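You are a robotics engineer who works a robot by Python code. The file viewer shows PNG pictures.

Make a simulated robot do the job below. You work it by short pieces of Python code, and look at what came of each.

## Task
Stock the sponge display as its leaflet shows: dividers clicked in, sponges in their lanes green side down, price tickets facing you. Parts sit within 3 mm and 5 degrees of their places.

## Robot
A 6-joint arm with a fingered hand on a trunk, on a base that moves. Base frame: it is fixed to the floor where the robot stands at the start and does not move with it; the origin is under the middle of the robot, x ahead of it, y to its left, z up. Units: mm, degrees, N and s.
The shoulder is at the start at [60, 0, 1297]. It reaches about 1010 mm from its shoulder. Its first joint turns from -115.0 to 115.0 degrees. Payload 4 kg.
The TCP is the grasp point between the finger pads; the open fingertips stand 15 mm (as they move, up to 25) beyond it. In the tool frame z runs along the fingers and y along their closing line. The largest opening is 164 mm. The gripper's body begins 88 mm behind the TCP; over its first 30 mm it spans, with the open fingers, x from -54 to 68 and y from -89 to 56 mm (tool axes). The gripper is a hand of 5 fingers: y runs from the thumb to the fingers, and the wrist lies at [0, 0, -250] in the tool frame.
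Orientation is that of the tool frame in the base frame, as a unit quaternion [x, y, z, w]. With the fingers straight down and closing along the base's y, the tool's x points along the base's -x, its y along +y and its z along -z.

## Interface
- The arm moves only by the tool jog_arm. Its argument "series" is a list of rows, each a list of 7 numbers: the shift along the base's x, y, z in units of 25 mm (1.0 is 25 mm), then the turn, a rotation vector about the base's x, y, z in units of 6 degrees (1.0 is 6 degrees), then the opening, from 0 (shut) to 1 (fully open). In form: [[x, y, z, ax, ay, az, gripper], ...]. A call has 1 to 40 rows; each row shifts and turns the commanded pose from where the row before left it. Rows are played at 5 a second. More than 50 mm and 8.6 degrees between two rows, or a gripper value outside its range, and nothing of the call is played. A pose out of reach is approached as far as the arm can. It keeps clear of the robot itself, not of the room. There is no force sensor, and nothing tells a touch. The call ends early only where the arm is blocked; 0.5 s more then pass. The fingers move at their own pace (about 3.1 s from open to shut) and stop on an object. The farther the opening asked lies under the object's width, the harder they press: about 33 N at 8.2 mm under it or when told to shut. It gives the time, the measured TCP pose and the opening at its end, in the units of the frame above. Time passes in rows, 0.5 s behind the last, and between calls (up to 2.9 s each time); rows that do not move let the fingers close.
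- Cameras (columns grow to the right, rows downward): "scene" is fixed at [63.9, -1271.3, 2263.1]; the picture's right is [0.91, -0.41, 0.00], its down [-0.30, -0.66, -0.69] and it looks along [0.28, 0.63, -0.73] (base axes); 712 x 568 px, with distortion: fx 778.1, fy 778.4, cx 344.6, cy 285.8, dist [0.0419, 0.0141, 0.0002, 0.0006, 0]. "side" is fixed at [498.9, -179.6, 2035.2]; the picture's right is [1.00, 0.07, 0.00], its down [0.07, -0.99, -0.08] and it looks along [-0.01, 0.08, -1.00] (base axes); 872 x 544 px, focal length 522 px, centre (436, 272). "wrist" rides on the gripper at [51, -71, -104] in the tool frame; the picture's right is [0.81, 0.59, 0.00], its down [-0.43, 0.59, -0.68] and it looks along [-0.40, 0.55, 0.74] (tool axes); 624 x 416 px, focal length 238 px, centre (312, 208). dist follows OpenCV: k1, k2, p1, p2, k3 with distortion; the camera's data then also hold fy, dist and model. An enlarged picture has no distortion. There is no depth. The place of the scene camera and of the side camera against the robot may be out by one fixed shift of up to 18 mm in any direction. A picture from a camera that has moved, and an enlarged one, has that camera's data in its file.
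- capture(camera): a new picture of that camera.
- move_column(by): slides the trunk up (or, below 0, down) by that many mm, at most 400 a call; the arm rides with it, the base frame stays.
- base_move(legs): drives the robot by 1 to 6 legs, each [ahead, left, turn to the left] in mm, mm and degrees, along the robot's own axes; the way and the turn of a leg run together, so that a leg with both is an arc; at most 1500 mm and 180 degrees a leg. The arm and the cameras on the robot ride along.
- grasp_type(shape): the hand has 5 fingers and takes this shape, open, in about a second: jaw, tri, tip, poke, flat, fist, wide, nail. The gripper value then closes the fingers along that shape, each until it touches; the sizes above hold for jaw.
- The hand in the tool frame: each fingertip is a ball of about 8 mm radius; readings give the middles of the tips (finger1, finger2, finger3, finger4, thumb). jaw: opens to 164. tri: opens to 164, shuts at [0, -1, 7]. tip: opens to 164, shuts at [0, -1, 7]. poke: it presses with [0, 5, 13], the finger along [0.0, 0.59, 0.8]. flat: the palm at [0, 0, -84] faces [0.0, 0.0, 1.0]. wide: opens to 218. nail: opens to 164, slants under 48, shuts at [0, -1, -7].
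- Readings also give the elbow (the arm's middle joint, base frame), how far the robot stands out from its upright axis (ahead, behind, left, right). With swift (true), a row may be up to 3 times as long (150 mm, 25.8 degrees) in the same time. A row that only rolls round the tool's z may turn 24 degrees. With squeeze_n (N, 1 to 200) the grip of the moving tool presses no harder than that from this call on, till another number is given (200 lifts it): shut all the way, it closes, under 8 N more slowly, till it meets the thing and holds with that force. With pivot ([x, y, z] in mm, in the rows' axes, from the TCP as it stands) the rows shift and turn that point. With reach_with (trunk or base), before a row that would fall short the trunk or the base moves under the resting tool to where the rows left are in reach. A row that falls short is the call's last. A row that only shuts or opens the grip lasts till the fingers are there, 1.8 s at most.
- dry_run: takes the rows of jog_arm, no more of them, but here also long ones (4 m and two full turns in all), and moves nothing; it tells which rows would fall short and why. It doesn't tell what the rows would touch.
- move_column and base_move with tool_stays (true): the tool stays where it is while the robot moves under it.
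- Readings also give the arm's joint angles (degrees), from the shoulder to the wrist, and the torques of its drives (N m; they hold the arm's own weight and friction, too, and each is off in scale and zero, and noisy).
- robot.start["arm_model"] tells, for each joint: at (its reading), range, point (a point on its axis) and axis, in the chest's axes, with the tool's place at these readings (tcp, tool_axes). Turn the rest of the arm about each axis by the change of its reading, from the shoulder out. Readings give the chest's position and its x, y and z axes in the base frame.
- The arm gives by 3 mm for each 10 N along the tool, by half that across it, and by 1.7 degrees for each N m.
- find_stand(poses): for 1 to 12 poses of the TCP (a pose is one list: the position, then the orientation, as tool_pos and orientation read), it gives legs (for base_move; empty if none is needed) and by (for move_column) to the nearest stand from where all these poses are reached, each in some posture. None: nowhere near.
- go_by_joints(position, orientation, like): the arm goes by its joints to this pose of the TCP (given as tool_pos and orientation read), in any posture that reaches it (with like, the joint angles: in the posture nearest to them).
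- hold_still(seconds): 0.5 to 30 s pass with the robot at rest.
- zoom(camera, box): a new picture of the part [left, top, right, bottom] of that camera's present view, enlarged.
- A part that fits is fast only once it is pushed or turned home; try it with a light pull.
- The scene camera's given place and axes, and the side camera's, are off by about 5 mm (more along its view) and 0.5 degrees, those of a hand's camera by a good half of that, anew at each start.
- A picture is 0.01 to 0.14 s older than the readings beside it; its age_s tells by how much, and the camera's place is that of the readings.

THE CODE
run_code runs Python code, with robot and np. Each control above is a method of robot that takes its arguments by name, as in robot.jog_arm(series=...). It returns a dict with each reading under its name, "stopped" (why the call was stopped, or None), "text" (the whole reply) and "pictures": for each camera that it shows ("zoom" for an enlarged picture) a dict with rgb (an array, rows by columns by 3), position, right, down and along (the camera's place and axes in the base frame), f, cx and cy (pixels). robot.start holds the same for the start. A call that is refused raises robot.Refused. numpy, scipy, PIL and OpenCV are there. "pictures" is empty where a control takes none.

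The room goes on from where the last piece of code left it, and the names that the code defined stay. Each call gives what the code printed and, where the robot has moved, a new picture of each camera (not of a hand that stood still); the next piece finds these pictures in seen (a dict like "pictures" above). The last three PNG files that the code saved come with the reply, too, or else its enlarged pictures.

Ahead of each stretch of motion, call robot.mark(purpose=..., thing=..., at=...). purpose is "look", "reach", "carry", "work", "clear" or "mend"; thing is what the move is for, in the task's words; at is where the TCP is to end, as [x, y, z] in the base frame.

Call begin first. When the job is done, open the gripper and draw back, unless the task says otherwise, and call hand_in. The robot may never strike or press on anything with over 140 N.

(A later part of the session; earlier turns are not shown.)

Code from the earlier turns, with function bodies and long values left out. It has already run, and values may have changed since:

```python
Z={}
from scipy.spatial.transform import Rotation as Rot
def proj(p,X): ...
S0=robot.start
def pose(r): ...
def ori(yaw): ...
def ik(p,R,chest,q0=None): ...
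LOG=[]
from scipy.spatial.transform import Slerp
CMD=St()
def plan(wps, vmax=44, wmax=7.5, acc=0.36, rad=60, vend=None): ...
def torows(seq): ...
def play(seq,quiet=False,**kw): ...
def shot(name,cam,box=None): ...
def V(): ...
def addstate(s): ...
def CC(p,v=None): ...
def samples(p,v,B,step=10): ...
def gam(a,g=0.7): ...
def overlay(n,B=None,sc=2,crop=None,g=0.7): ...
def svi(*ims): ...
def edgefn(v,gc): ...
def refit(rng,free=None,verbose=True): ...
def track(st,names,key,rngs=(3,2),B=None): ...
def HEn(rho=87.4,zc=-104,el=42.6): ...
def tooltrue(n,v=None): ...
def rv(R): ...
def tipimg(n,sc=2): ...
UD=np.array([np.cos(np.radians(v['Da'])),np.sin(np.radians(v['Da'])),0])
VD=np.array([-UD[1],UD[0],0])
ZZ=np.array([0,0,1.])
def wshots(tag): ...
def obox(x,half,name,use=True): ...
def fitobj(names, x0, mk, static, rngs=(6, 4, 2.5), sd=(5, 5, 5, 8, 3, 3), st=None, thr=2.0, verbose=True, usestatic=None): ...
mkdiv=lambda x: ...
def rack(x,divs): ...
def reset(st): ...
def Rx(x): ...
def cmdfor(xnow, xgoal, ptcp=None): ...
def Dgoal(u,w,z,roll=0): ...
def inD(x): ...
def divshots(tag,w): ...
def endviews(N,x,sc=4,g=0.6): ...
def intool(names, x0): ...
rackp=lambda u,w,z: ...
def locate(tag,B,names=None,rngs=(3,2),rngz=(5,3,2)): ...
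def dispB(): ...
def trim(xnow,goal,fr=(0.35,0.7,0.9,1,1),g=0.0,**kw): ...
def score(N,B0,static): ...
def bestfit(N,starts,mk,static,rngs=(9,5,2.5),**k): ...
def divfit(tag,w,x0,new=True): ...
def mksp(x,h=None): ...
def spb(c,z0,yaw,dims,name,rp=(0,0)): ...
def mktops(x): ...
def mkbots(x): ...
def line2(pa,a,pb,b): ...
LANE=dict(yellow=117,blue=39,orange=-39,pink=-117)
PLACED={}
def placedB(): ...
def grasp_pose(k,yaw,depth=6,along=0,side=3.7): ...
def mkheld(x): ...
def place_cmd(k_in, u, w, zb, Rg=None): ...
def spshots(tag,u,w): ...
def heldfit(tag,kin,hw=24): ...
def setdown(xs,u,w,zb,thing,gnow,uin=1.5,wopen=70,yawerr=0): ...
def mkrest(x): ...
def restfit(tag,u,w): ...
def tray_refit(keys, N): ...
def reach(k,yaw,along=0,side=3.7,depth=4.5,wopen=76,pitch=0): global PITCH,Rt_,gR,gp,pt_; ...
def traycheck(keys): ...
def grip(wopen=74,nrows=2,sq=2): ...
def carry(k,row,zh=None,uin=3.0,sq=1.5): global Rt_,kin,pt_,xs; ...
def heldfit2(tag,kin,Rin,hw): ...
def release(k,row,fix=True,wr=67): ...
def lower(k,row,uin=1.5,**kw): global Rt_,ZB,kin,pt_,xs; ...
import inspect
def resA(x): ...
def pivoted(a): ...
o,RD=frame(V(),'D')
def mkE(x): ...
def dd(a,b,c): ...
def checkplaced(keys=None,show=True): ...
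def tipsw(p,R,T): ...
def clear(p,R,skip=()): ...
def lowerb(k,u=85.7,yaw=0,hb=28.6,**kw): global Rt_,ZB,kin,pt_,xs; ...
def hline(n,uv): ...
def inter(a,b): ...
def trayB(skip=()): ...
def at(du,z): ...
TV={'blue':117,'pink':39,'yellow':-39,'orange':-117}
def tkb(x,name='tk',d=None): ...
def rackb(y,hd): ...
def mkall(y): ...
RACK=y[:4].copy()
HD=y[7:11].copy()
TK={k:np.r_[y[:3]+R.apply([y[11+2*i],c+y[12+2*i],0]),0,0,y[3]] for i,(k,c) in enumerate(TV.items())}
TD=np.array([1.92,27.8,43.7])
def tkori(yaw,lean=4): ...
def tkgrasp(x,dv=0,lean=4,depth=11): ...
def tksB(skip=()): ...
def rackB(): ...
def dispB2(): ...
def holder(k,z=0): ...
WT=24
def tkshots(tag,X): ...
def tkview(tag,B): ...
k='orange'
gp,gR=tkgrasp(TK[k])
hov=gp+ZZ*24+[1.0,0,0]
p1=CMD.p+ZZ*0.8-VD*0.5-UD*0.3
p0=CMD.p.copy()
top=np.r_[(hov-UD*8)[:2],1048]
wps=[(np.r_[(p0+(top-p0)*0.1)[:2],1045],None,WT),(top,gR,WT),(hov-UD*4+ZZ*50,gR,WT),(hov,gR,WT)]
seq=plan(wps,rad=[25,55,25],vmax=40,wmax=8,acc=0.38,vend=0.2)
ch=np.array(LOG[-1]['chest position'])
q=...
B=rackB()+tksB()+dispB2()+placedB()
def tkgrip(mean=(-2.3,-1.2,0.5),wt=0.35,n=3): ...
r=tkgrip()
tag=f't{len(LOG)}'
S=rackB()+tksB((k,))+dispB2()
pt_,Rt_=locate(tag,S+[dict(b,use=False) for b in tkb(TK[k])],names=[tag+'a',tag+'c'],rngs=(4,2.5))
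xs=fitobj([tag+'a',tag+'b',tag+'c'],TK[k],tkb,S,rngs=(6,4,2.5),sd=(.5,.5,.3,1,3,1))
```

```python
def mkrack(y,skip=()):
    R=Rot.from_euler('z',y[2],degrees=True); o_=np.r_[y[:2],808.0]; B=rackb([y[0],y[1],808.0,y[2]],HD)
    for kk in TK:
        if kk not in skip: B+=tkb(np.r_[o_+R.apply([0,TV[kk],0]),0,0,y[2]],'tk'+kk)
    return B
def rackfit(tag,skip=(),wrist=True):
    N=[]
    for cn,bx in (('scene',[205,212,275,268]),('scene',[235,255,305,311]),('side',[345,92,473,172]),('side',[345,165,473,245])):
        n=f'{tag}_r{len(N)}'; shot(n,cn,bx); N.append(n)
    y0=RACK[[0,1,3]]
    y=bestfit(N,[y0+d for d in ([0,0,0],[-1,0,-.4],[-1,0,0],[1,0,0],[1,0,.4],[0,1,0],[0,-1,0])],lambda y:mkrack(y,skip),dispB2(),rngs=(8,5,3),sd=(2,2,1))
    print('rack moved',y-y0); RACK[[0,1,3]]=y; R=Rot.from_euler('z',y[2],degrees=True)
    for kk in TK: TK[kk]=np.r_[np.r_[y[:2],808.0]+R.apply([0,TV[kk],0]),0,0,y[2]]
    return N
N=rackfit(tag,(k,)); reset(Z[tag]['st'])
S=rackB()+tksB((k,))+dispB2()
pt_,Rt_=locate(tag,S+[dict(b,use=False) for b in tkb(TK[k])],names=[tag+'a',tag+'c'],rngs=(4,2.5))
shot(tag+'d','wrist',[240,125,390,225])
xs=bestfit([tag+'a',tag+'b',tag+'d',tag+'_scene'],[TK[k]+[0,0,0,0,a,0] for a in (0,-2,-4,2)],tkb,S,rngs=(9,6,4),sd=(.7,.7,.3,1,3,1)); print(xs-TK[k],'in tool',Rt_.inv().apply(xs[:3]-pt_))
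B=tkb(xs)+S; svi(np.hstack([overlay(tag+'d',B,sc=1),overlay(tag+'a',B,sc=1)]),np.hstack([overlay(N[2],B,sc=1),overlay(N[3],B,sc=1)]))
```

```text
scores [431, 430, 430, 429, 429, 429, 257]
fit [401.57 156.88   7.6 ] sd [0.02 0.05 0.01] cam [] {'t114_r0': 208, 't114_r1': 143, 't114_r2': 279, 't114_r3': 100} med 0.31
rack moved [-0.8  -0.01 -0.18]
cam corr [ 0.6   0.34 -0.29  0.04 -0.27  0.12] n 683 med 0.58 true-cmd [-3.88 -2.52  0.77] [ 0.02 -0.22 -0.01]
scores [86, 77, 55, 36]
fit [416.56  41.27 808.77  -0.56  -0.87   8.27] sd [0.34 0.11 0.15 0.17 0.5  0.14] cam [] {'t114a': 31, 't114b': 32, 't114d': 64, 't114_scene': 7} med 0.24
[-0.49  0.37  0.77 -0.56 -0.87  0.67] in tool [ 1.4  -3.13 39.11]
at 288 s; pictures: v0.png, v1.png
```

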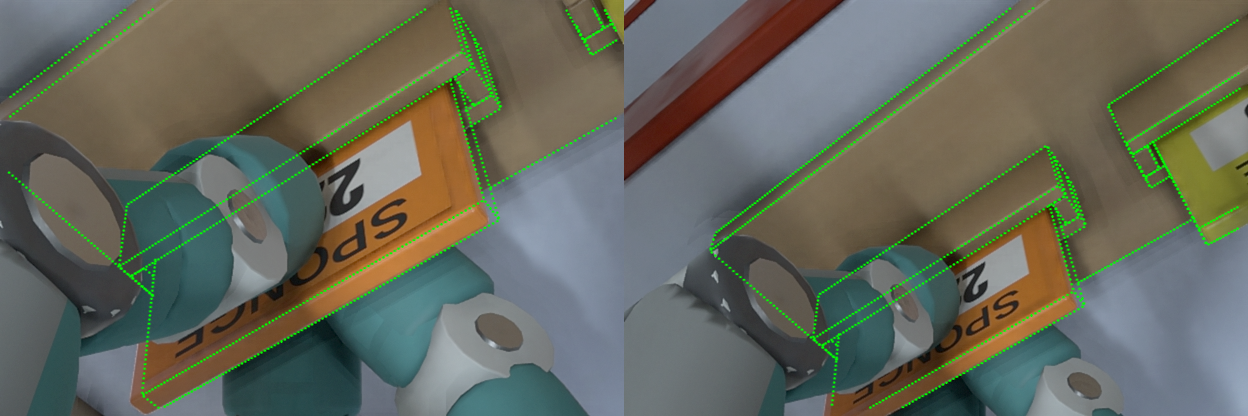

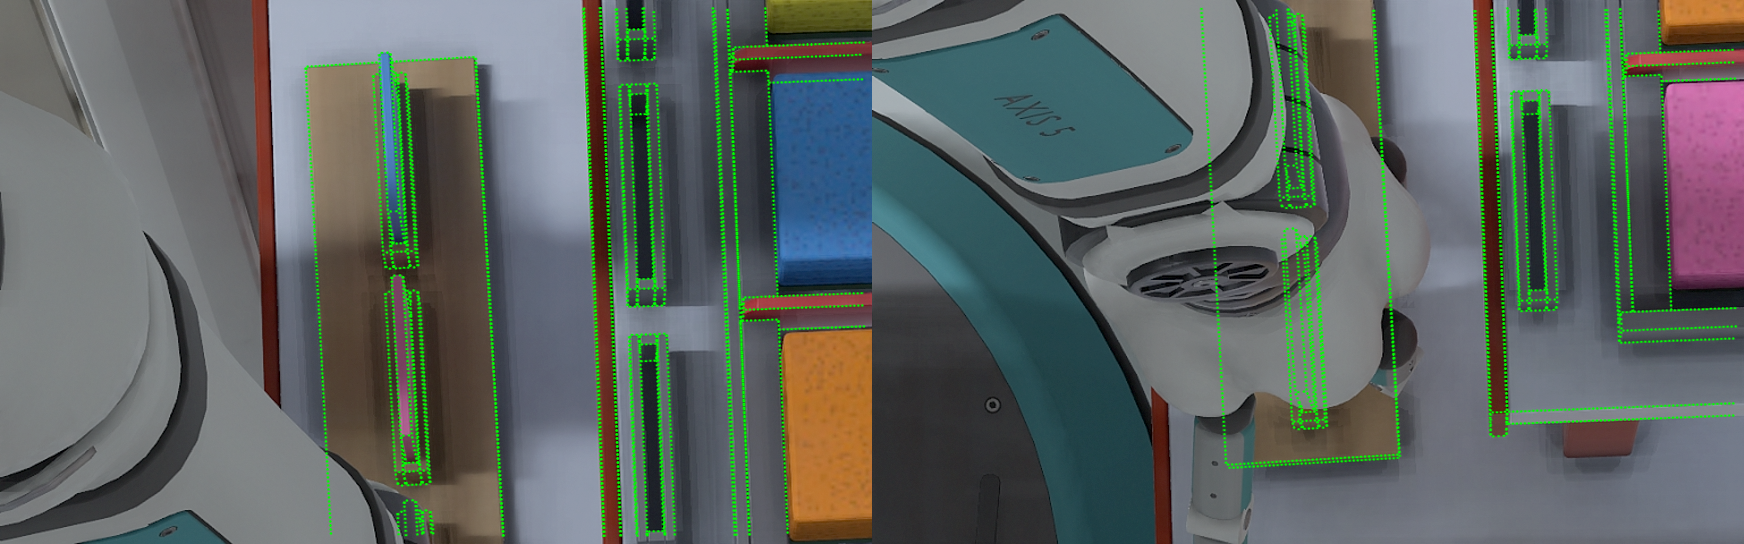

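```python
def tkcarry(k,kin,Rin,zh=22,dv=0,unb=0.0):
    global xs,pt_,Rt_
    goal=holder(k,zh); Rc=Rx(goal)*Rin.inv(); pc=goal[:3]+VD*dv-Rc.apply(kin)-np.array([-2.5,-0.5,0])
    robot.mark(purpose='carry',thing=k+' price ticket',at=[float(x) for x in pc-ZZ*zh])
    p0=CMD.p.copy(); pa=p0+UD*unb; e=(pc-o)@RD; u0=((pa-o)@RD)[0]; zt=pc[2]+16
    pre=[(p0+UD*unb+ZZ*z,CMD.R,0.0) for z in (3,10)]
    P0,R0_=CMD.p.copy(),CMD.R; CMD.p=pre[-1][0]
    wps=[(pa+ZZ*78,None,0),(np.r_[(o+RD@[u0,e[1],0])[:2],zt],Rc,0),(np.r_[pc[:2],zt],Rc,0),(pc,Rc,0)]
    seq=pre+plan(wps,rad=[28,40,14],vmax=36,wmax=8,acc=0.4,vend=0.16); CMD.p=P0
    r=play(seq,quiet=True); print(r['fingertips'],r['joint angles']); del TK[k]
def tkS(): return dispB2()+placedB()+[b for kk,x in TSET.items() for b in tkb(x,'set'+kk)]
TSET={}
def prop(p,R,kin,Rin):
    e=(R*Rin).as_euler('ZYX',degrees=True); return np.r_[p+R.apply(kin),e[2],e[1],e[0]]
def tkshots2(tag,k):
    st=len(LOG)-1; addstate(st); X=holder(k,25)[:3]
    shot(tag,'wrist'); shot(tag+'a','wrist',[215,45,425,185]); shot(tag+'d','wrist',[245,120,395,220]); shot(tag+'c','wrist',[320,0,530,140]); shot(tag+'b','wrist',[170,170,440,350])
    for cn,hw,hh in (('scene',30,24),('side',40,25)):
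        c=proj(CC(dict(S0['pictures'][cn],cam=cn,st=-1)),X)[0]
        shot(f'{tag}_{cn}',cn,[float(c[0]-hw),float(c[1]-hh),float(c[0]+hw),float(c[1]+hh)])
def tkview2(tag,B):
    svi(np.vstack([np.hstack([overlay(tag+k,B,sc=1) for k in 'da']),np.hstack([overlay(tag+'_scene',B,sc=1)[80:496,44:668],overlay(tag+'_side',B,sc=1)[64:480,124:748]])]))
kin=np.array([1.0,-2.6,39.6]); Rin=Rt_.inv()*Rx(np.r_[0,0,0,0,-0.9,7.7])
tkcarry(k,kin,Rin,unb=0.8)
tag=f't{len(LOG)}'; tkshots2(tag,k); S=tkS(); x0=prop(*pose(LOG[-1]),kin,Rin)
pt_,Rt_=locate(tag,S+[dict(b,use=False) for b in tkb(x0)],rngs=(4,2.5),rngz=(5,3)); x0=prop(pt_,Rt_,kin,Rin); print(inD(x0))
tkview2(tag,tkb(x0)+S)
```

```text
meas-cmd [-3.51 -0.56 -1.83] [-0.04 -0.15  0.13] rows 14 open 1.3
[[89.2, -28.2, 4.7], [6.3, 5.8, 7.2], [-5.5, 7.9, 6.8], [-89.7, -29.0, 4.8], [0.3, -8.8, 6.3]] [-21.4, 12.4, 0.0, 125.1, -1.7, 39.2, 16.3]
cam corr [ 1.07 -0.71 -2.35 -0.04  0.    0.01] n 828 med 0.65 true-cmd [-2.89 -2.75 -1.94] [-0.01 -0.19 -0.06]
[-169.8   -41.29   20.06   -0.14   -0.11   -0.06]
at 291 s; pictures: scene, wrist, side, v0.png
```

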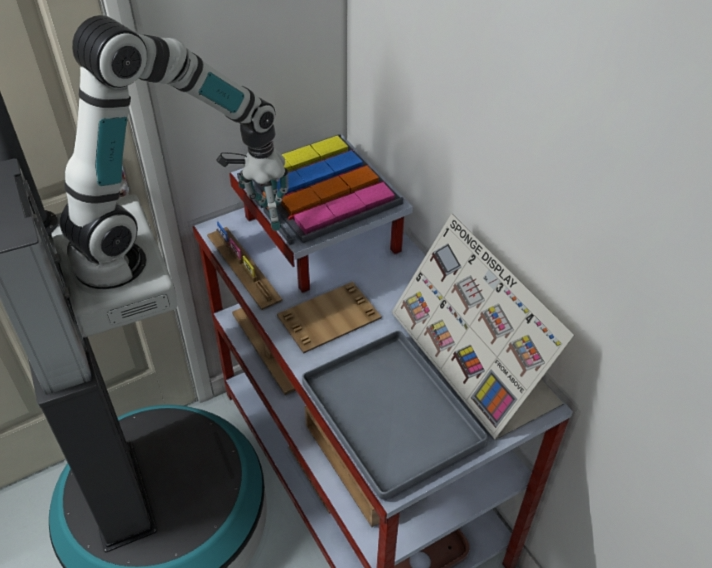

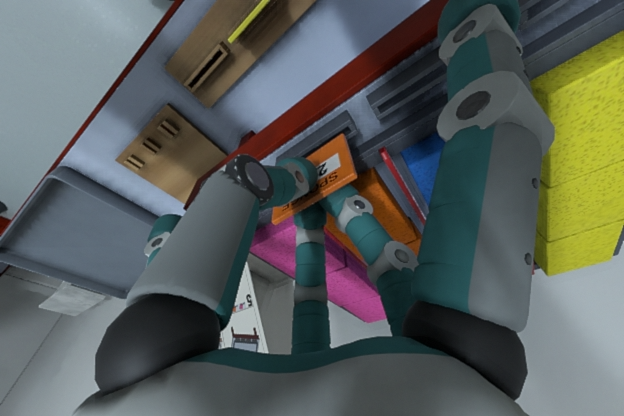

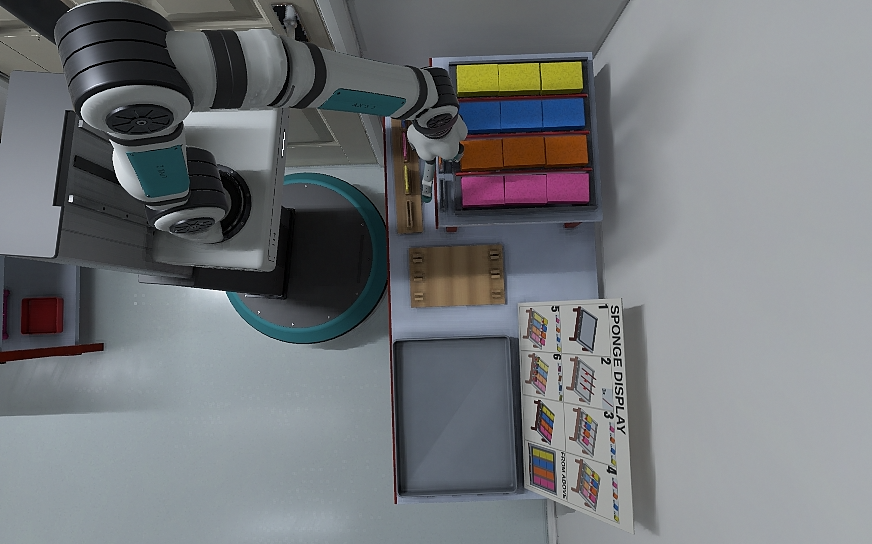

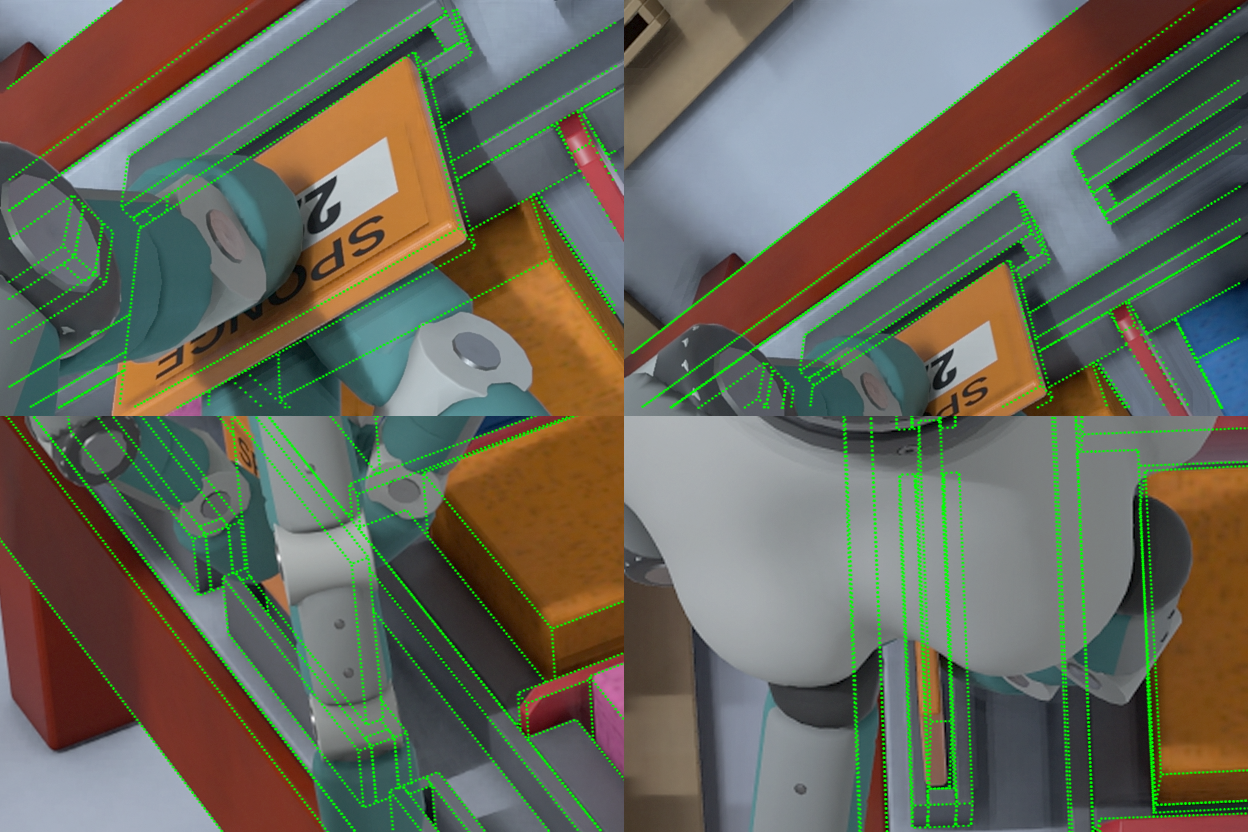

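```python
def tkfit(tag,x0,S,starts=None,show=True):
    shot(tag+'e','wrist',[240,125,395,228]); k_=min(LANE,key=lambda c:abs(LANE[c]-inD(x0)[1]))
    c=proj(CC(dict(S0['pictures']['side'],cam='side',st=-1)),holder(k_,25)[:3]-VD*20)[0]; shot(tag+'_s2','side',[float(c[0]-24),float(c[1]-15),float(c[0]+24),float(c[1]+15)])
    N=[tag+'e',tag+'d',tag+'_side',tag+'_scene']
    starts=starts or [[0,0,0,0,0,0],[0,-1,0,0,0,0],[0,1,0,0,0,0],[-.7,-.7,0,0,0,0],[0,0,0,0,-2,0],[0,0,0,0,2,0],[0,-1,1,0,-1,0],[0,0,-1,1,0,0]]
    x=bestfit(N,[x0+d for d in np.array(starts,float)],tkb,S,rngs=(9,6,4),sd=(2,2,2,2,3,1.5))
    p,R=tooltrue(tag); print('in D',inD(x),'in tool',R.inv().apply(x[:3]-p))
    print('bottom corners',((x[:3]+Rx(x).apply([[0,-28,0],[0,28,0]])-holder(k_)[:3])@RD))
    if show:
        B=tkb(x)+S; svi(np.hstack([overlay(tag+'e',B,sc=1),overlay(tag+'_side',B,sc=1)[64:480,124:748]]),np.hstack([gam(Z[tag+'_s2']['rgb'],0.7),overlay(tag+'_s2',B,sc=1)]))
    return x
xs=tkfit(tag,x0,S)
```

```text
scores [122, 122, 120, 119, 118, 112, 111, 58]
fit [483.8  131.73 983.14  -2.08  -1.98   6.86] sd [0.05 0.05 0.1  0.09 0.05 0.09] cam [] {'t115e': 89, 't115d': 85, 't115_side': 26, 't115_scene': 7} med 0.48
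in D [-170.57  -42.27   22.4    -2.08   -1.98    0.5 ] in tool [ 0.01 -3.23 37.22]
bottom corners [[ -1.12 -31.25  23.42]
 [ -1.54  24.71  21.39]]
at 291 s; pictures: v0.png, v1.png
```

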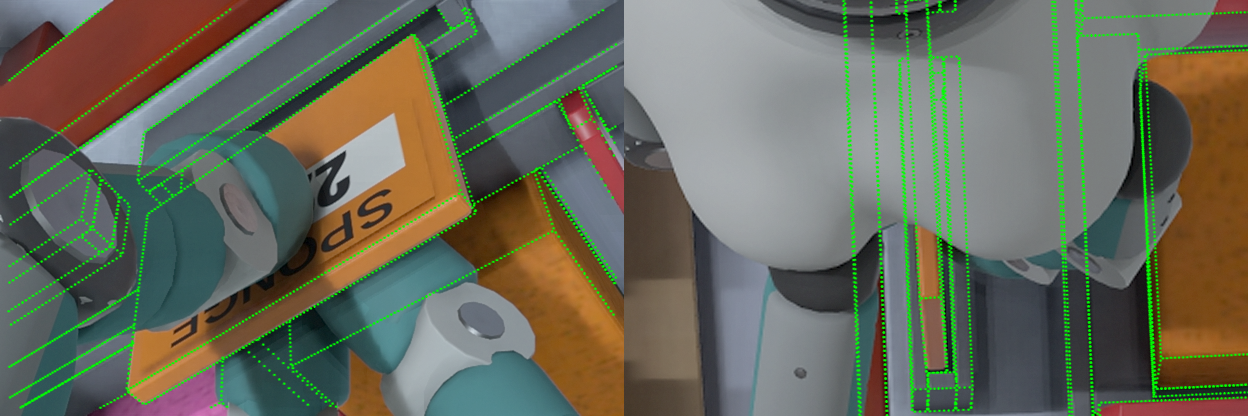

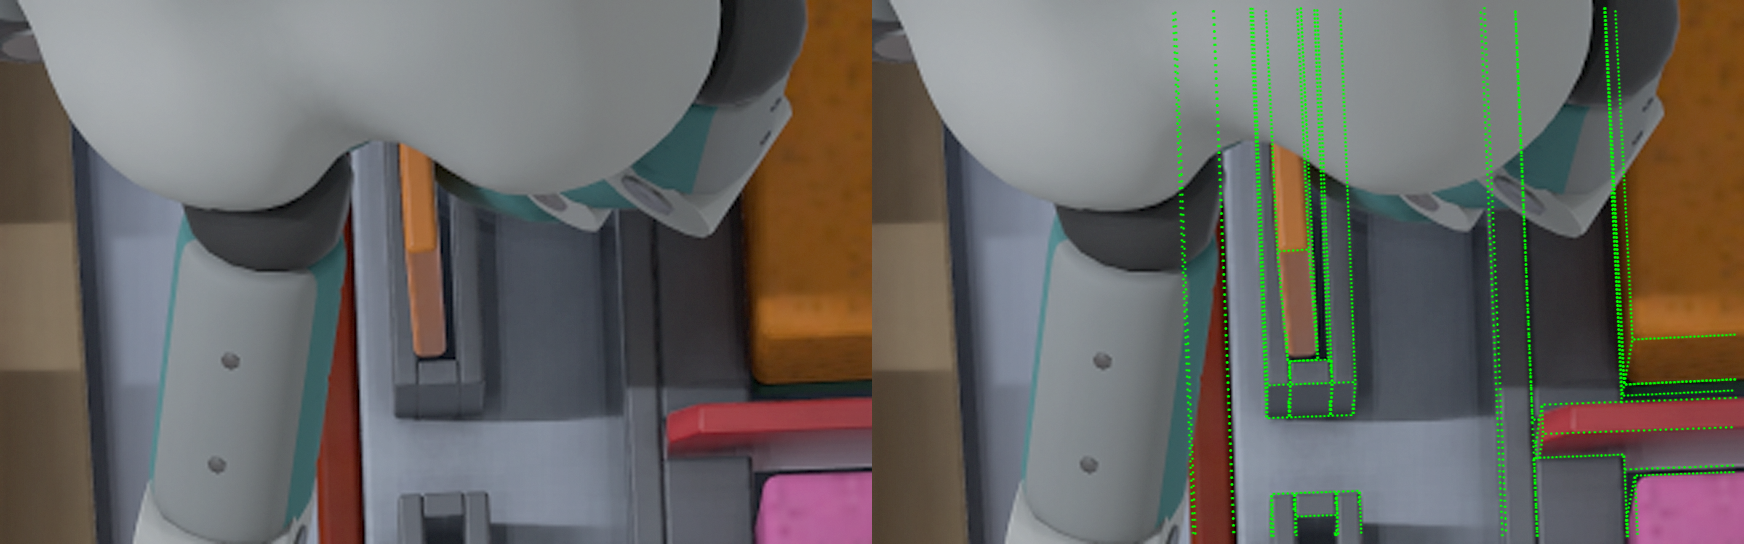

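```python
N=[tag+'e',tag+'d',tag+'_side',tag+'_s2']
mk2=lambda y:tkb(y[:6],'tk',y[6:9])
for d in ([0]*9,[0,0,-1,0,0,0,0,0,1],[0,0,1,1,0,0,0,0,-1],[0,0,-2,1,0,0,0,.3,2]):
    y=fitobj(N,np.r_[xs,TD]+d,mk2,S,rngs=(6,4,3),sd=(2,2,2,2,3,1.5,.2,.6,2)); print(inD(y[:6]),y[6:],score(N,mk2(y),S))
shot(tag+'z','wrist',[310,125,385,175]); shot(tag+'y','wrist',[255,190,315,230])
B=mk2(y)+S
svi(np.vstack([np.hstack([gam(Z[tag+'z']['rgb'],0.8),overlay(tag+'z',B,sc=1)]),np.hstack([gam(Z[tag+'y']['rgb'],0.8),overlay(tag+'y',B,sc=1)])]))
```

```text
fit [483.86 131.82 982.91  -2.05  -2.42   7.18   1.8   27.78  44.35] sd [0.04 0.04 0.1  0.07 0.07 0.07 0.02 0.03 0.12] cam [] {'t115e': 98, 't115d': 91, 't115_side': 27, 't115_s2': 44} med 0.25
[-170.5   -42.19   22.18   -2.05   -2.42    0.81] [ 1.8  27.78 44.35] 182.28528054706186
fit [483.86 131.82 982.91  -2.05  -2.42   7.18   1.8   27.78  44.36] sd [0.04 0.04 0.1  0.07 0.07 0.07 0.02 0.03 0.12] cam [] {'t115e': 98, 't115d': 91, 't115_side': 27, 't115_s2': 44} med 0.25
[-170.5   -42.19   22.17   -2.05   -2.42    0.81] [ 1.8  27.78 44.36] 181.66295024889357
fit [483.86 131.82 982.92  -2.05  -2.42   7.18   1.8   27.78  44.35] sd [0.04 0.04 0.1  0.07 0.07 0.07 0.02 0.03 0.12] cam [] {'t115e': 98, 't115d': 91, 't115_side': 27, 't115_s2': 44} med 0.26
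[-170.5   -42.19   22.18   -2.05   -2.42    0.81] [ 1.8  27.78 44.35] 182.42893929738727
fit [483.86 131.82 982.91  -2.05  -2.42   7.18   1.8   27.78  44.36] sd [0.04 0.04 0.1  0.07 0.07 0.07 0.02 0.03 0.12] cam [] {'t115e': 98, 't115d': 91, 't115_side': 27, 't115_s2': 44} med 0.26
[-170.49  -42.19   22.17   -2.05   -2.42    0.81] [ 1.8  27.78 44.36] 181.55334800154498
at 291 s; pictures: v0.png
```

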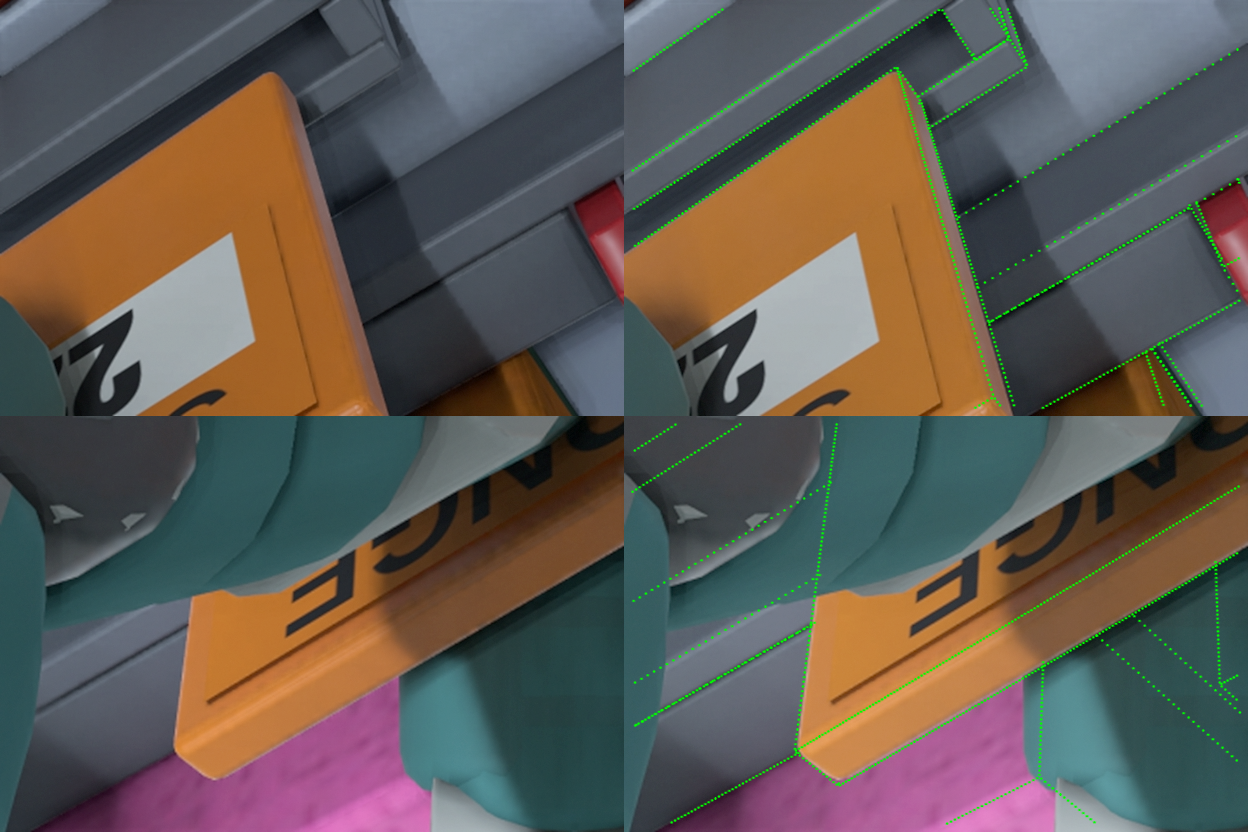

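```python
TD=np.array([1.82,27.78,44.3]); xs=y[:6].copy(); xs[5]-=0.15
def tkmeasure(k,starts=None):
    global tag,xs,pt_,Rt_,kin,Rin,S
    tag=f't{len(LOG)}'; tkshots2(tag,k); S=tkS(); x0=prop(*pose(LOG[-1]),kin,Rin)
    pt_,Rt_=locate(tag,S+[dict(b,use=False) for b in tkb(x0)],rngs=(4,2.5),rngz=(5,3)); x0=prop(pt_,Rt_,kin,Rin); print('carried over',inD(x0))
    xs=tkfit(tag,x0,S,starts); kin=Rt_.inv().apply(xs[:3]-pt_); Rin=Rt_.inv()*Rx(xs); print(LOG[-1]['fingertips'],LOG[-1]['joint torques'])
def tkfit(tag,x0,S,starts=None,show=True):
    shot(tag+'e','wrist',[240,125,395,228]); k_=min(LANE,key=lambda c:abs(LANE[c]-inD(x0)[1]))
    c=proj(CC(dict(S0['pictures']['side'],cam='side',st=-1)),holder(k_,25)[:3]-VD*20)[0]; shot(tag+'_s2','side',[float(c[0]-24),float(c[1]-15),float(c[0]+24),float(c[1]+15)])
    N=[tag+'e',tag+'d',tag+'_side',tag+'_s2']
    starts=starts or [[0,0,0,0,0,0],[0,-1,0,0,0,0],[0,1,0,0,0,0],[-.7,-.7,0,0,0,0],[0,0,0,0,-2,0],[0,0,0,0,2,0],[0,-1,1,0,-1,0],[0,0,-1,1,0,0],[0,-1,2,-2,-2,0],[0,0,2,2,0,0]]
    x=bestfit(N,[x0+d for d in np.array(starts,float)],tkb,S,rngs=(9,6,4),sd=(2,2,2,2,3,1.5))
    p,R=tooltrue(tag); print('in D',inD(x),'in tool',R.inv().apply(x[:3]-p))
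    print('bottom corners',((x[:3]+Rx(x).apply([[0,-28,0],[0,28,0]])-holder(k_)[:3])@RD).tolist())
    if show:
        B=tkb(x)+S; svi(np.vstack([np.hstack([overlay(tag+'e',B,sc=1)[:414],gam(Z[tag+'e']['rgb'],0.7)[:414]]),np.hstack([overlay(tag+'_s2',B,sc=1)[64:480,124:748],gam(Z[tag+'_s2']['rgb'],0.7)[64:480,124:748]])]))
    return x
kin=Rt_.inv().apply(xs[:3]-pt_); Rin=Rt_.inv()*Rx(xs)
pc,Rc=cmdfor(xs,holder(k,18.3),pt_); sl=Slerp([0,1],Rot.concatenate([CMD.R,Rc])); p0=CMD.p.copy()
r=play([(p0+(pc-p0)*[a,a,b],sl(a),0.0) for a,b in ((.45,.2),(.85,.6),(1,.9),(1,1))],quiet=True)
tkmeasure(k)
```

```text
meas-cmd [-3.83 -1.8  -0.76] [-0.45 -0.28 -0.18] rows 4 open 1.3
cam corr [ 1.55  1.34  0.    0.01 -0.08  0.03] n 872 med 0.64 true-cmd [-2.1  -2.43 -1.27] [-0.05 -0.57 -0.24]
carried over [-168.28  -38.95   18.96   -0.28   -0.2    -0.18]
scores [143, 143, 143, 143, 142, 142, 130, 128, 127, 96]
fit [485.53 135.36 980.05  -0.26  -0.26   6.39] sd [0.04 0.05 0.07 0.08 0.04 0.07] cam [] {'t116e': 95, 't116d': 92, 't116_side': 27, 't116_s2': 32} med 0.3
in D [-168.44  -38.85   19.31   -0.26   -0.26    0.02] in tool [ 0.2  -3.33 37.11]
bottom corners [[0.8089629087451686, -27.847455751704285, 19.43606526297117], [0.7864244731398488, 28.15195358786233, 19.179851214603787]]
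[[89.2, -28.2, 4.7], [6.3, 5.8, 7.2], [-5.5, 7.9, 6.8], [-89.7, -29.0, 4.8], [0.3, -8.8, 6.3]] [0.49, -13.22, 0.84, -7.7, 0.07, 0.04, -0.01]
at 292 s; pictures: scene, wrist, side, v0.png
```

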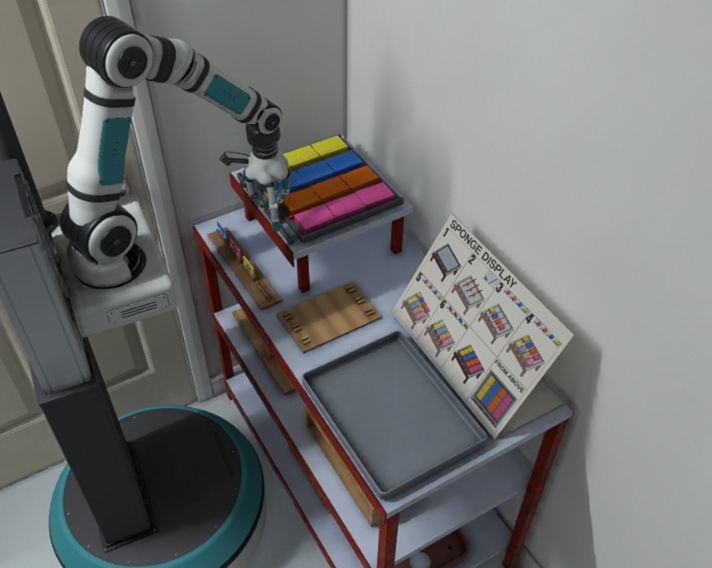

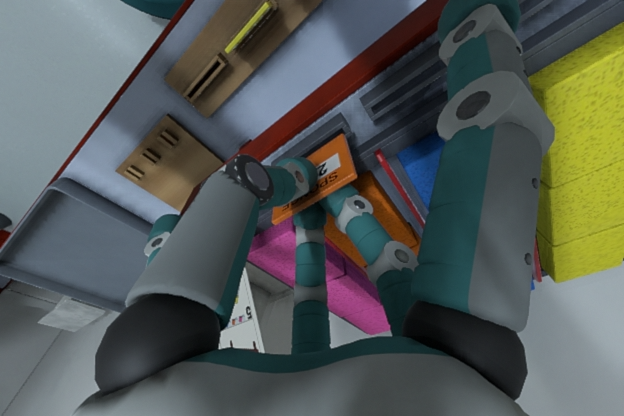

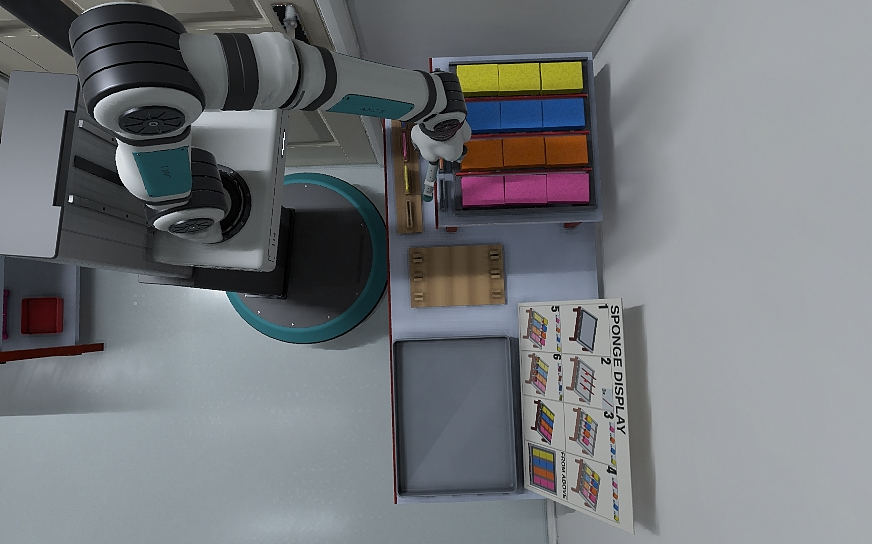

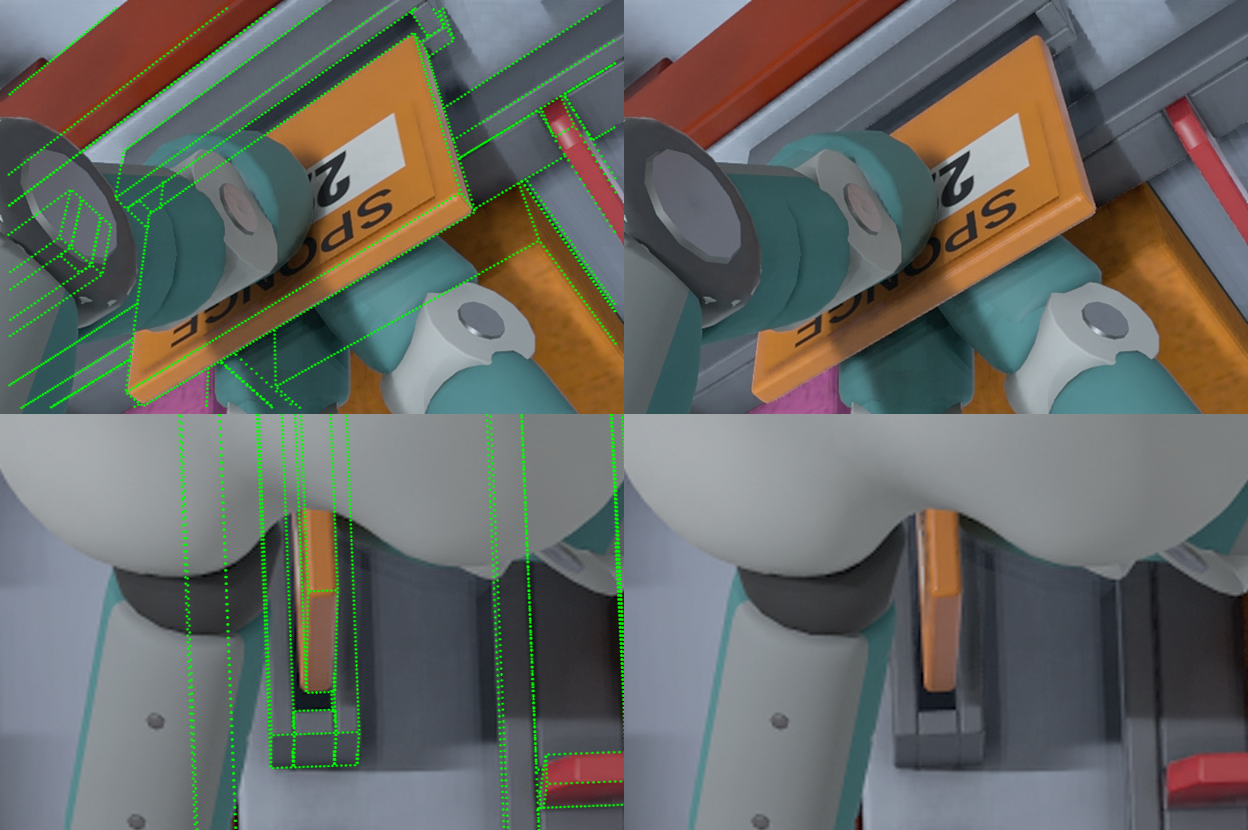

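```python
def tkenter(k,du=0.0,dv=0.0,z=13.3):
    goal=holder(k,z); goal[:3]+=UD*du+VD*dv; goal[3]=xs[3]*0.5; goal[4]=xs[4]*0.7
    pc,Rc=cmdfor(xs,goal,pt_); sl=Slerp([0,1],Rot.concatenate([CMD.R,Rc])); p0=CMD.p.copy()
    return play([(p0+(pc-p0)*[a,a,b],sl(a),0.0) for a,b in ((.9,.1),(1,.35),(1,.68),(1,1))],quiet=True)
r=tkenter(k,du=0.1); tkmeasure(k)
```

```text
meas-cmd [-3.92  0.2   0.05] [-0.57 -0.37 -0.23] rows 4 open 1.3
cam corr [ 2.77 -0.53 -1.55 -0.02 -0.1   0.02] n 811 med 0.72 true-cmd [-2.1  -1.31 -0.93] [-0.1  -0.73 -0.21]
carried over [-168.97  -37.97   13.63   -0.27   -0.24    0.02]
scores [158, 157, 155, 147, 147, 138, 136, 135, 105, 90]
fit [485.2  136.03 973.93  -0.37  -0.21   6.29] sd [0.04 0.05 0.07 0.08 0.04 0.07] cam [] {'t117e': 93, 't117d': 90, 't117_side': 21, 't117_s2': 30} med 0.25
in D [-168.7   -38.14   13.19   -0.37   -0.21   -0.07] in tool [ 0.02 -3.06 37.55]
bottom corners [[0.5027258333092729, -27.14331045920519, 13.372557026165168], [0.5772164384517237, 28.85544307444389, 13.006423406607155]]
[[89.2, -28.2, 4.7], [5.9, 5.9, 5.9], [-5.5, 7.9, 6.8], [-89.7, -29.0, 4.8], [0.3, -8.8, 6.3]] [0.19, -13.25, 0.81, -7.47, 0.01, -0.05, 0.04]
at 293 s; pictures: scene, wrist, side, v0.png
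```

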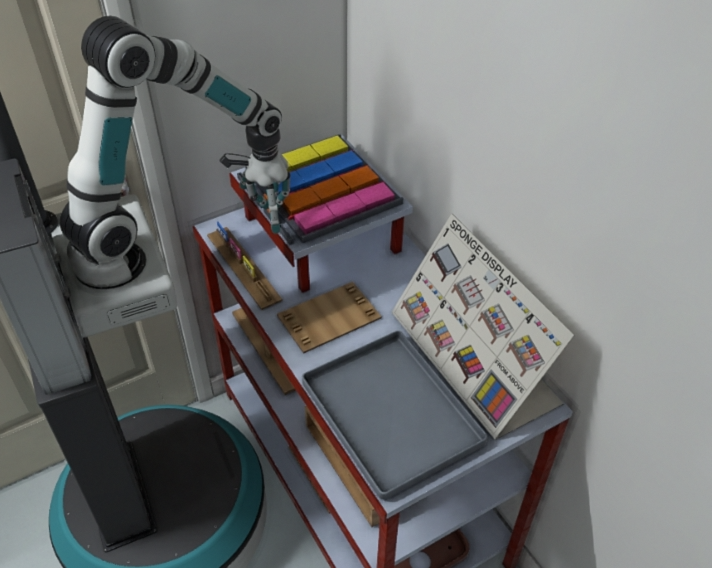

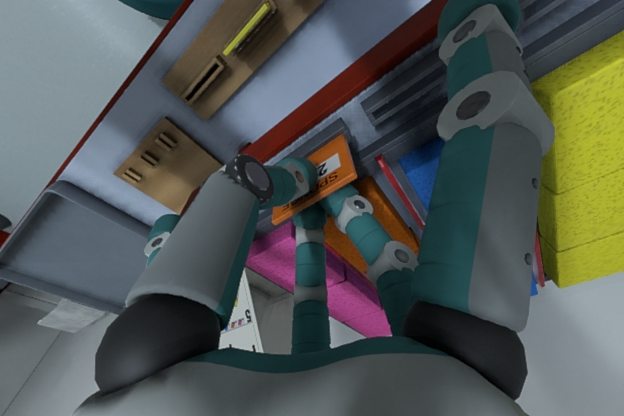

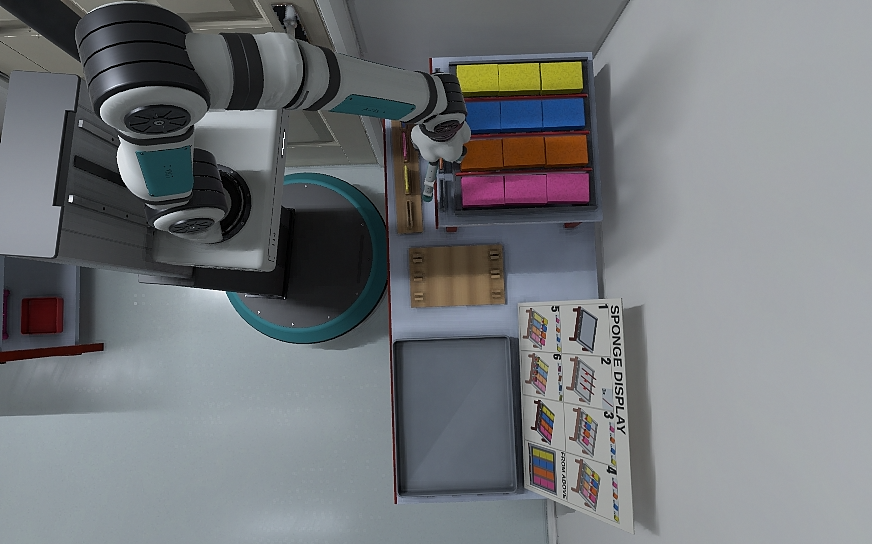

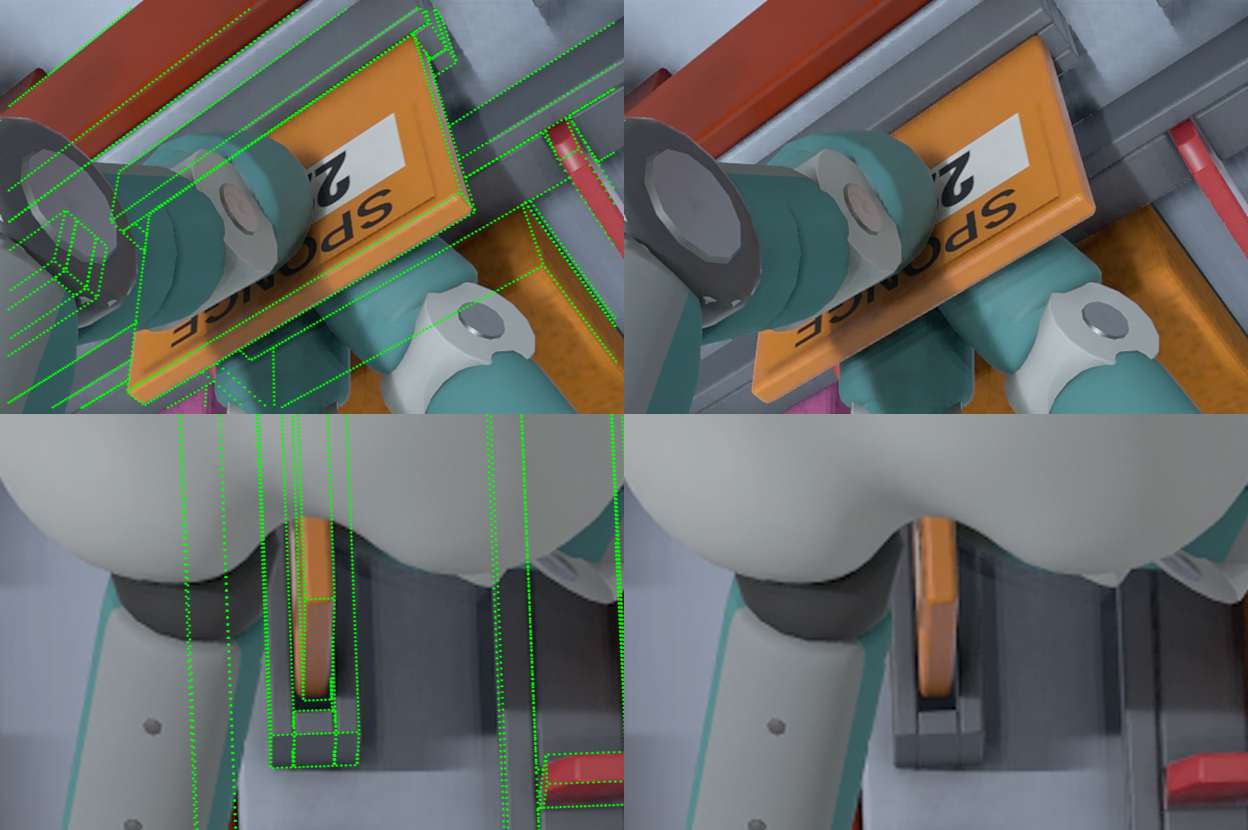

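```python
def tkseat(k,z=-2.0):
    e=inD(xs); d=UD*(V()['tu']+0.2-e[0])*0.7+VD*(LANE[k]-e[1])*0.8+ZZ*(z-e[2]); p0=CMD.p.copy()
    robot.mark(purpose='work',thing=k+' price ticket',at=[float(x) for x in p0+d])
    return play([(p0+d*[a,a,b],CMD.R,0.0) for a,b in ((.6,.22),(1,.52),(1,.78),(1,.93),(1,1))],quiet=True)
r=tkseat(k); tkmeasure(k)
```

```text
meas-cmd [-3.75  0.01 -0.36] [-0.49 -0.45 -0.32] rows 5 open 1.7
cam corr [ 2.18  0.62 -0.92  0.    0.02  0.12] n 752 med 0.6 true-cmd [-2.58 -2.41 -0.06] [-0.25 -0.65 -0.34]
carried over [-169.63  -39.89   -1.12   -0.41   -0.06   -0.2 ]
scores [114, 113, 108, 108, 107, 91, 90, 90, 83, 71]
fit [484.57 134.08 958.79  -0.47   0.69   6.35] sd [0.15 0.09 0.08 0.14 0.19 0.11] cam [] {'t118e': 70, 't118d': 64, 't118_side': 13, 't118_s2': 21} med 0.25
in D [-169.54  -40.02   -1.95   -0.47    0.69   -0.02] in tool [-0.13 -2.98 38.37]
bottom corners [[-0.3084579515176023, -29.01645470733012, -1.7182092196899248], [-0.2985041917426251, 26.981667776564162, -2.176662272293015]]
[[89.2, -28.2, 4.7], [5.9, 5.9, 5.9], [-5.5, 7.9, 6.8], [-89.0, -29.2, 4.7], [0.3, -8.8, 6.3]] [1.01, -12.73, 0.82, -5.77, -0.05, 0.11, -0.09]
at 295 s; pictures: scene, wrist, side, v0.png
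```

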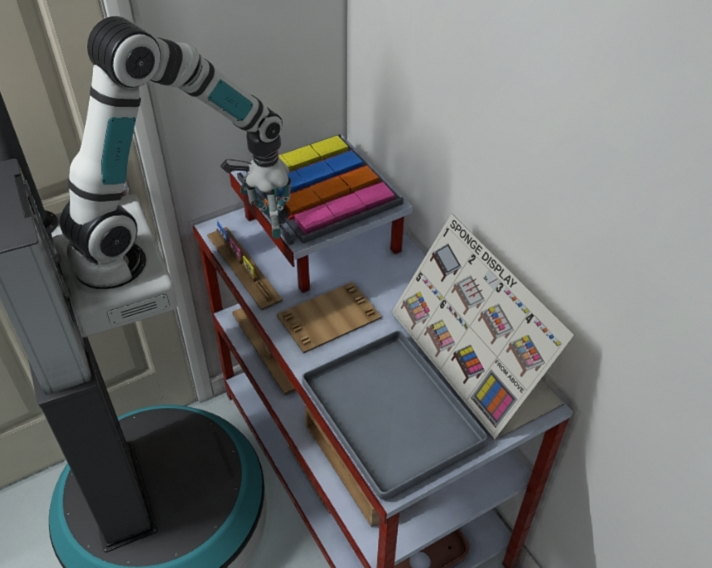

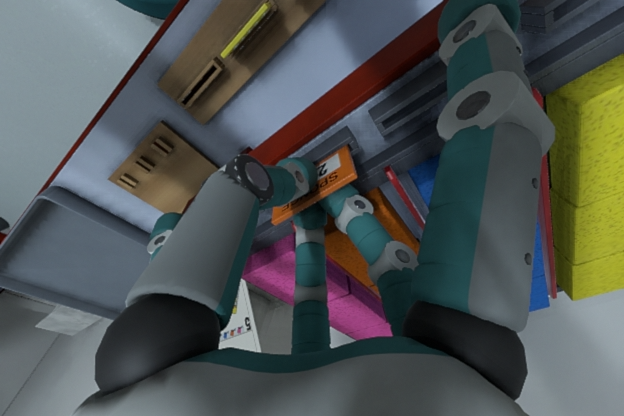

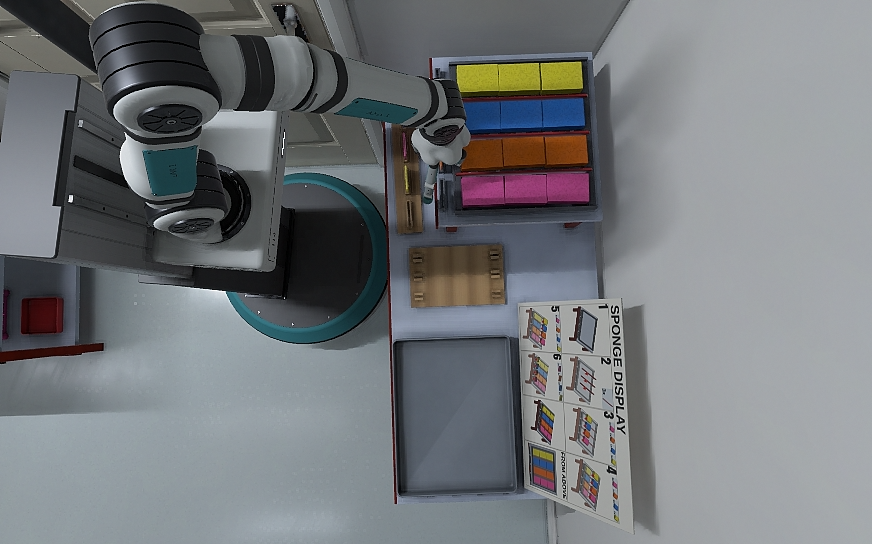

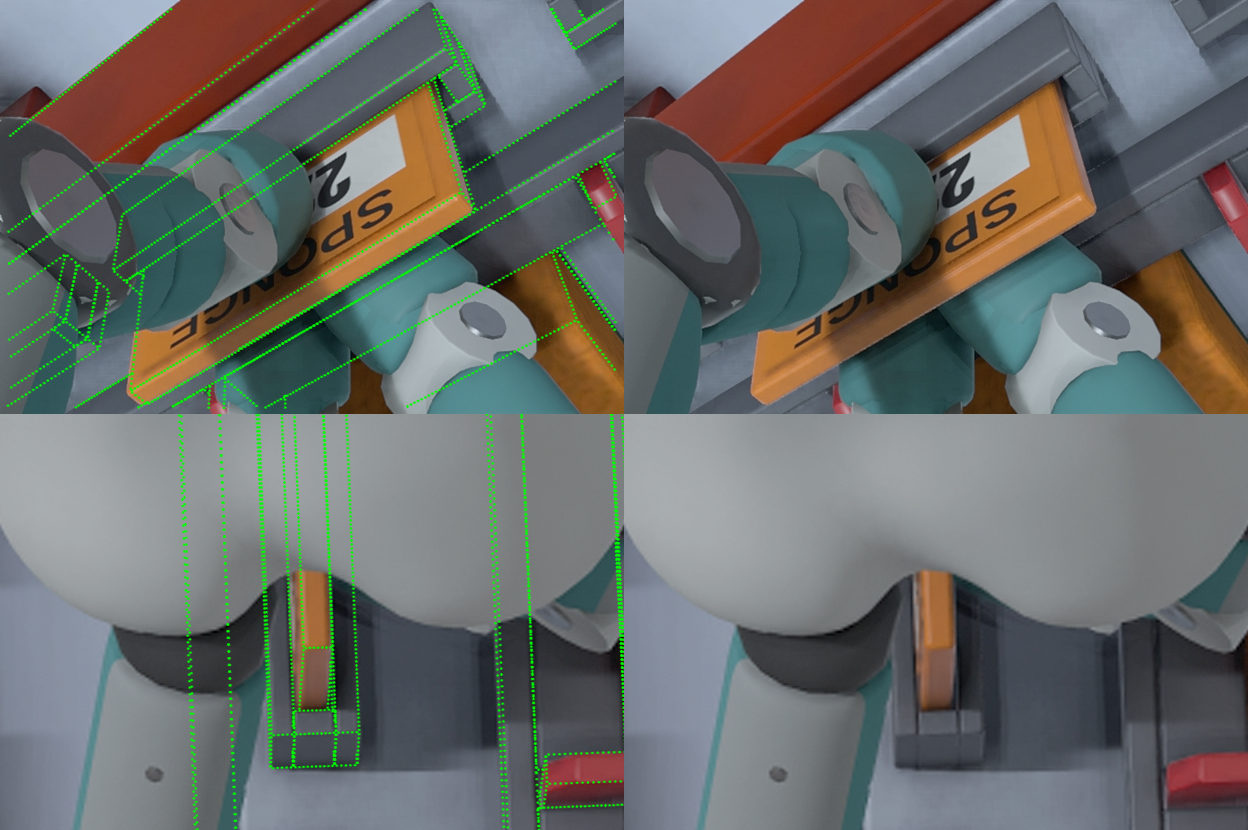

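```python
p0=CMD.p.copy(); robot.mark(purpose='work',thing='orange price ticket',at=[float(x) for x in p0+ZZ*3.6])
r=play([(p0+ZZ*z+VD*0.5+UD*0.1,CMD.R,0.0) for z in (2,3.6)],quiet=True); tkmeasure(k)
```

```text
meas-cmd [-3.5  -1.4  -0.96] [-0.65 -0.46 -0.32] rows 2 open 1.7
cam corr [ 2.39  0.1  -0.41  0.09 -0.03  0.09] n 742 med 0.61 true-cmd [-2.84 -2.83 -1.26] [-0.1  -0.6  -0.14]
carried over [-169.7   -39.83    0.45   -0.35    0.61    0.18]
scores [121, 120, 118, 117, 116, 109, 106, 92, 59, 57]
fit [484.36 134.87 961.24   0.51  -0.47   6.6 ] sd [0.06 0.07 0.08 0.11 0.08 0.09] cam [] {'t119e': 67, 't119d': 65, 't119_side': 17, 't119_s2': 22} med 0.28
in D [-169.66  -39.2     0.5     0.51   -0.47    0.23] in tool [ 0.5  -2.95 38.34]
bottom corners [[-0.30947830692495143, -28.201725809338026, 0.2483892739418252], [-0.5417844428096181, 27.795614564905424, 0.7422565337950573]]
[[89.2, -28.2, 4.7], [5.9, 5.9, 5.9], [-5.5, 7.9, 6.8], [-89.0, -29.2, 4.7], [0.3, -8.8, 6.3]] [0.88, -14.07, 0.8, -6.95, 0.07, 0.1, -0.1]
at 295 s; pictures: scene, wrist, side, v0.png
```

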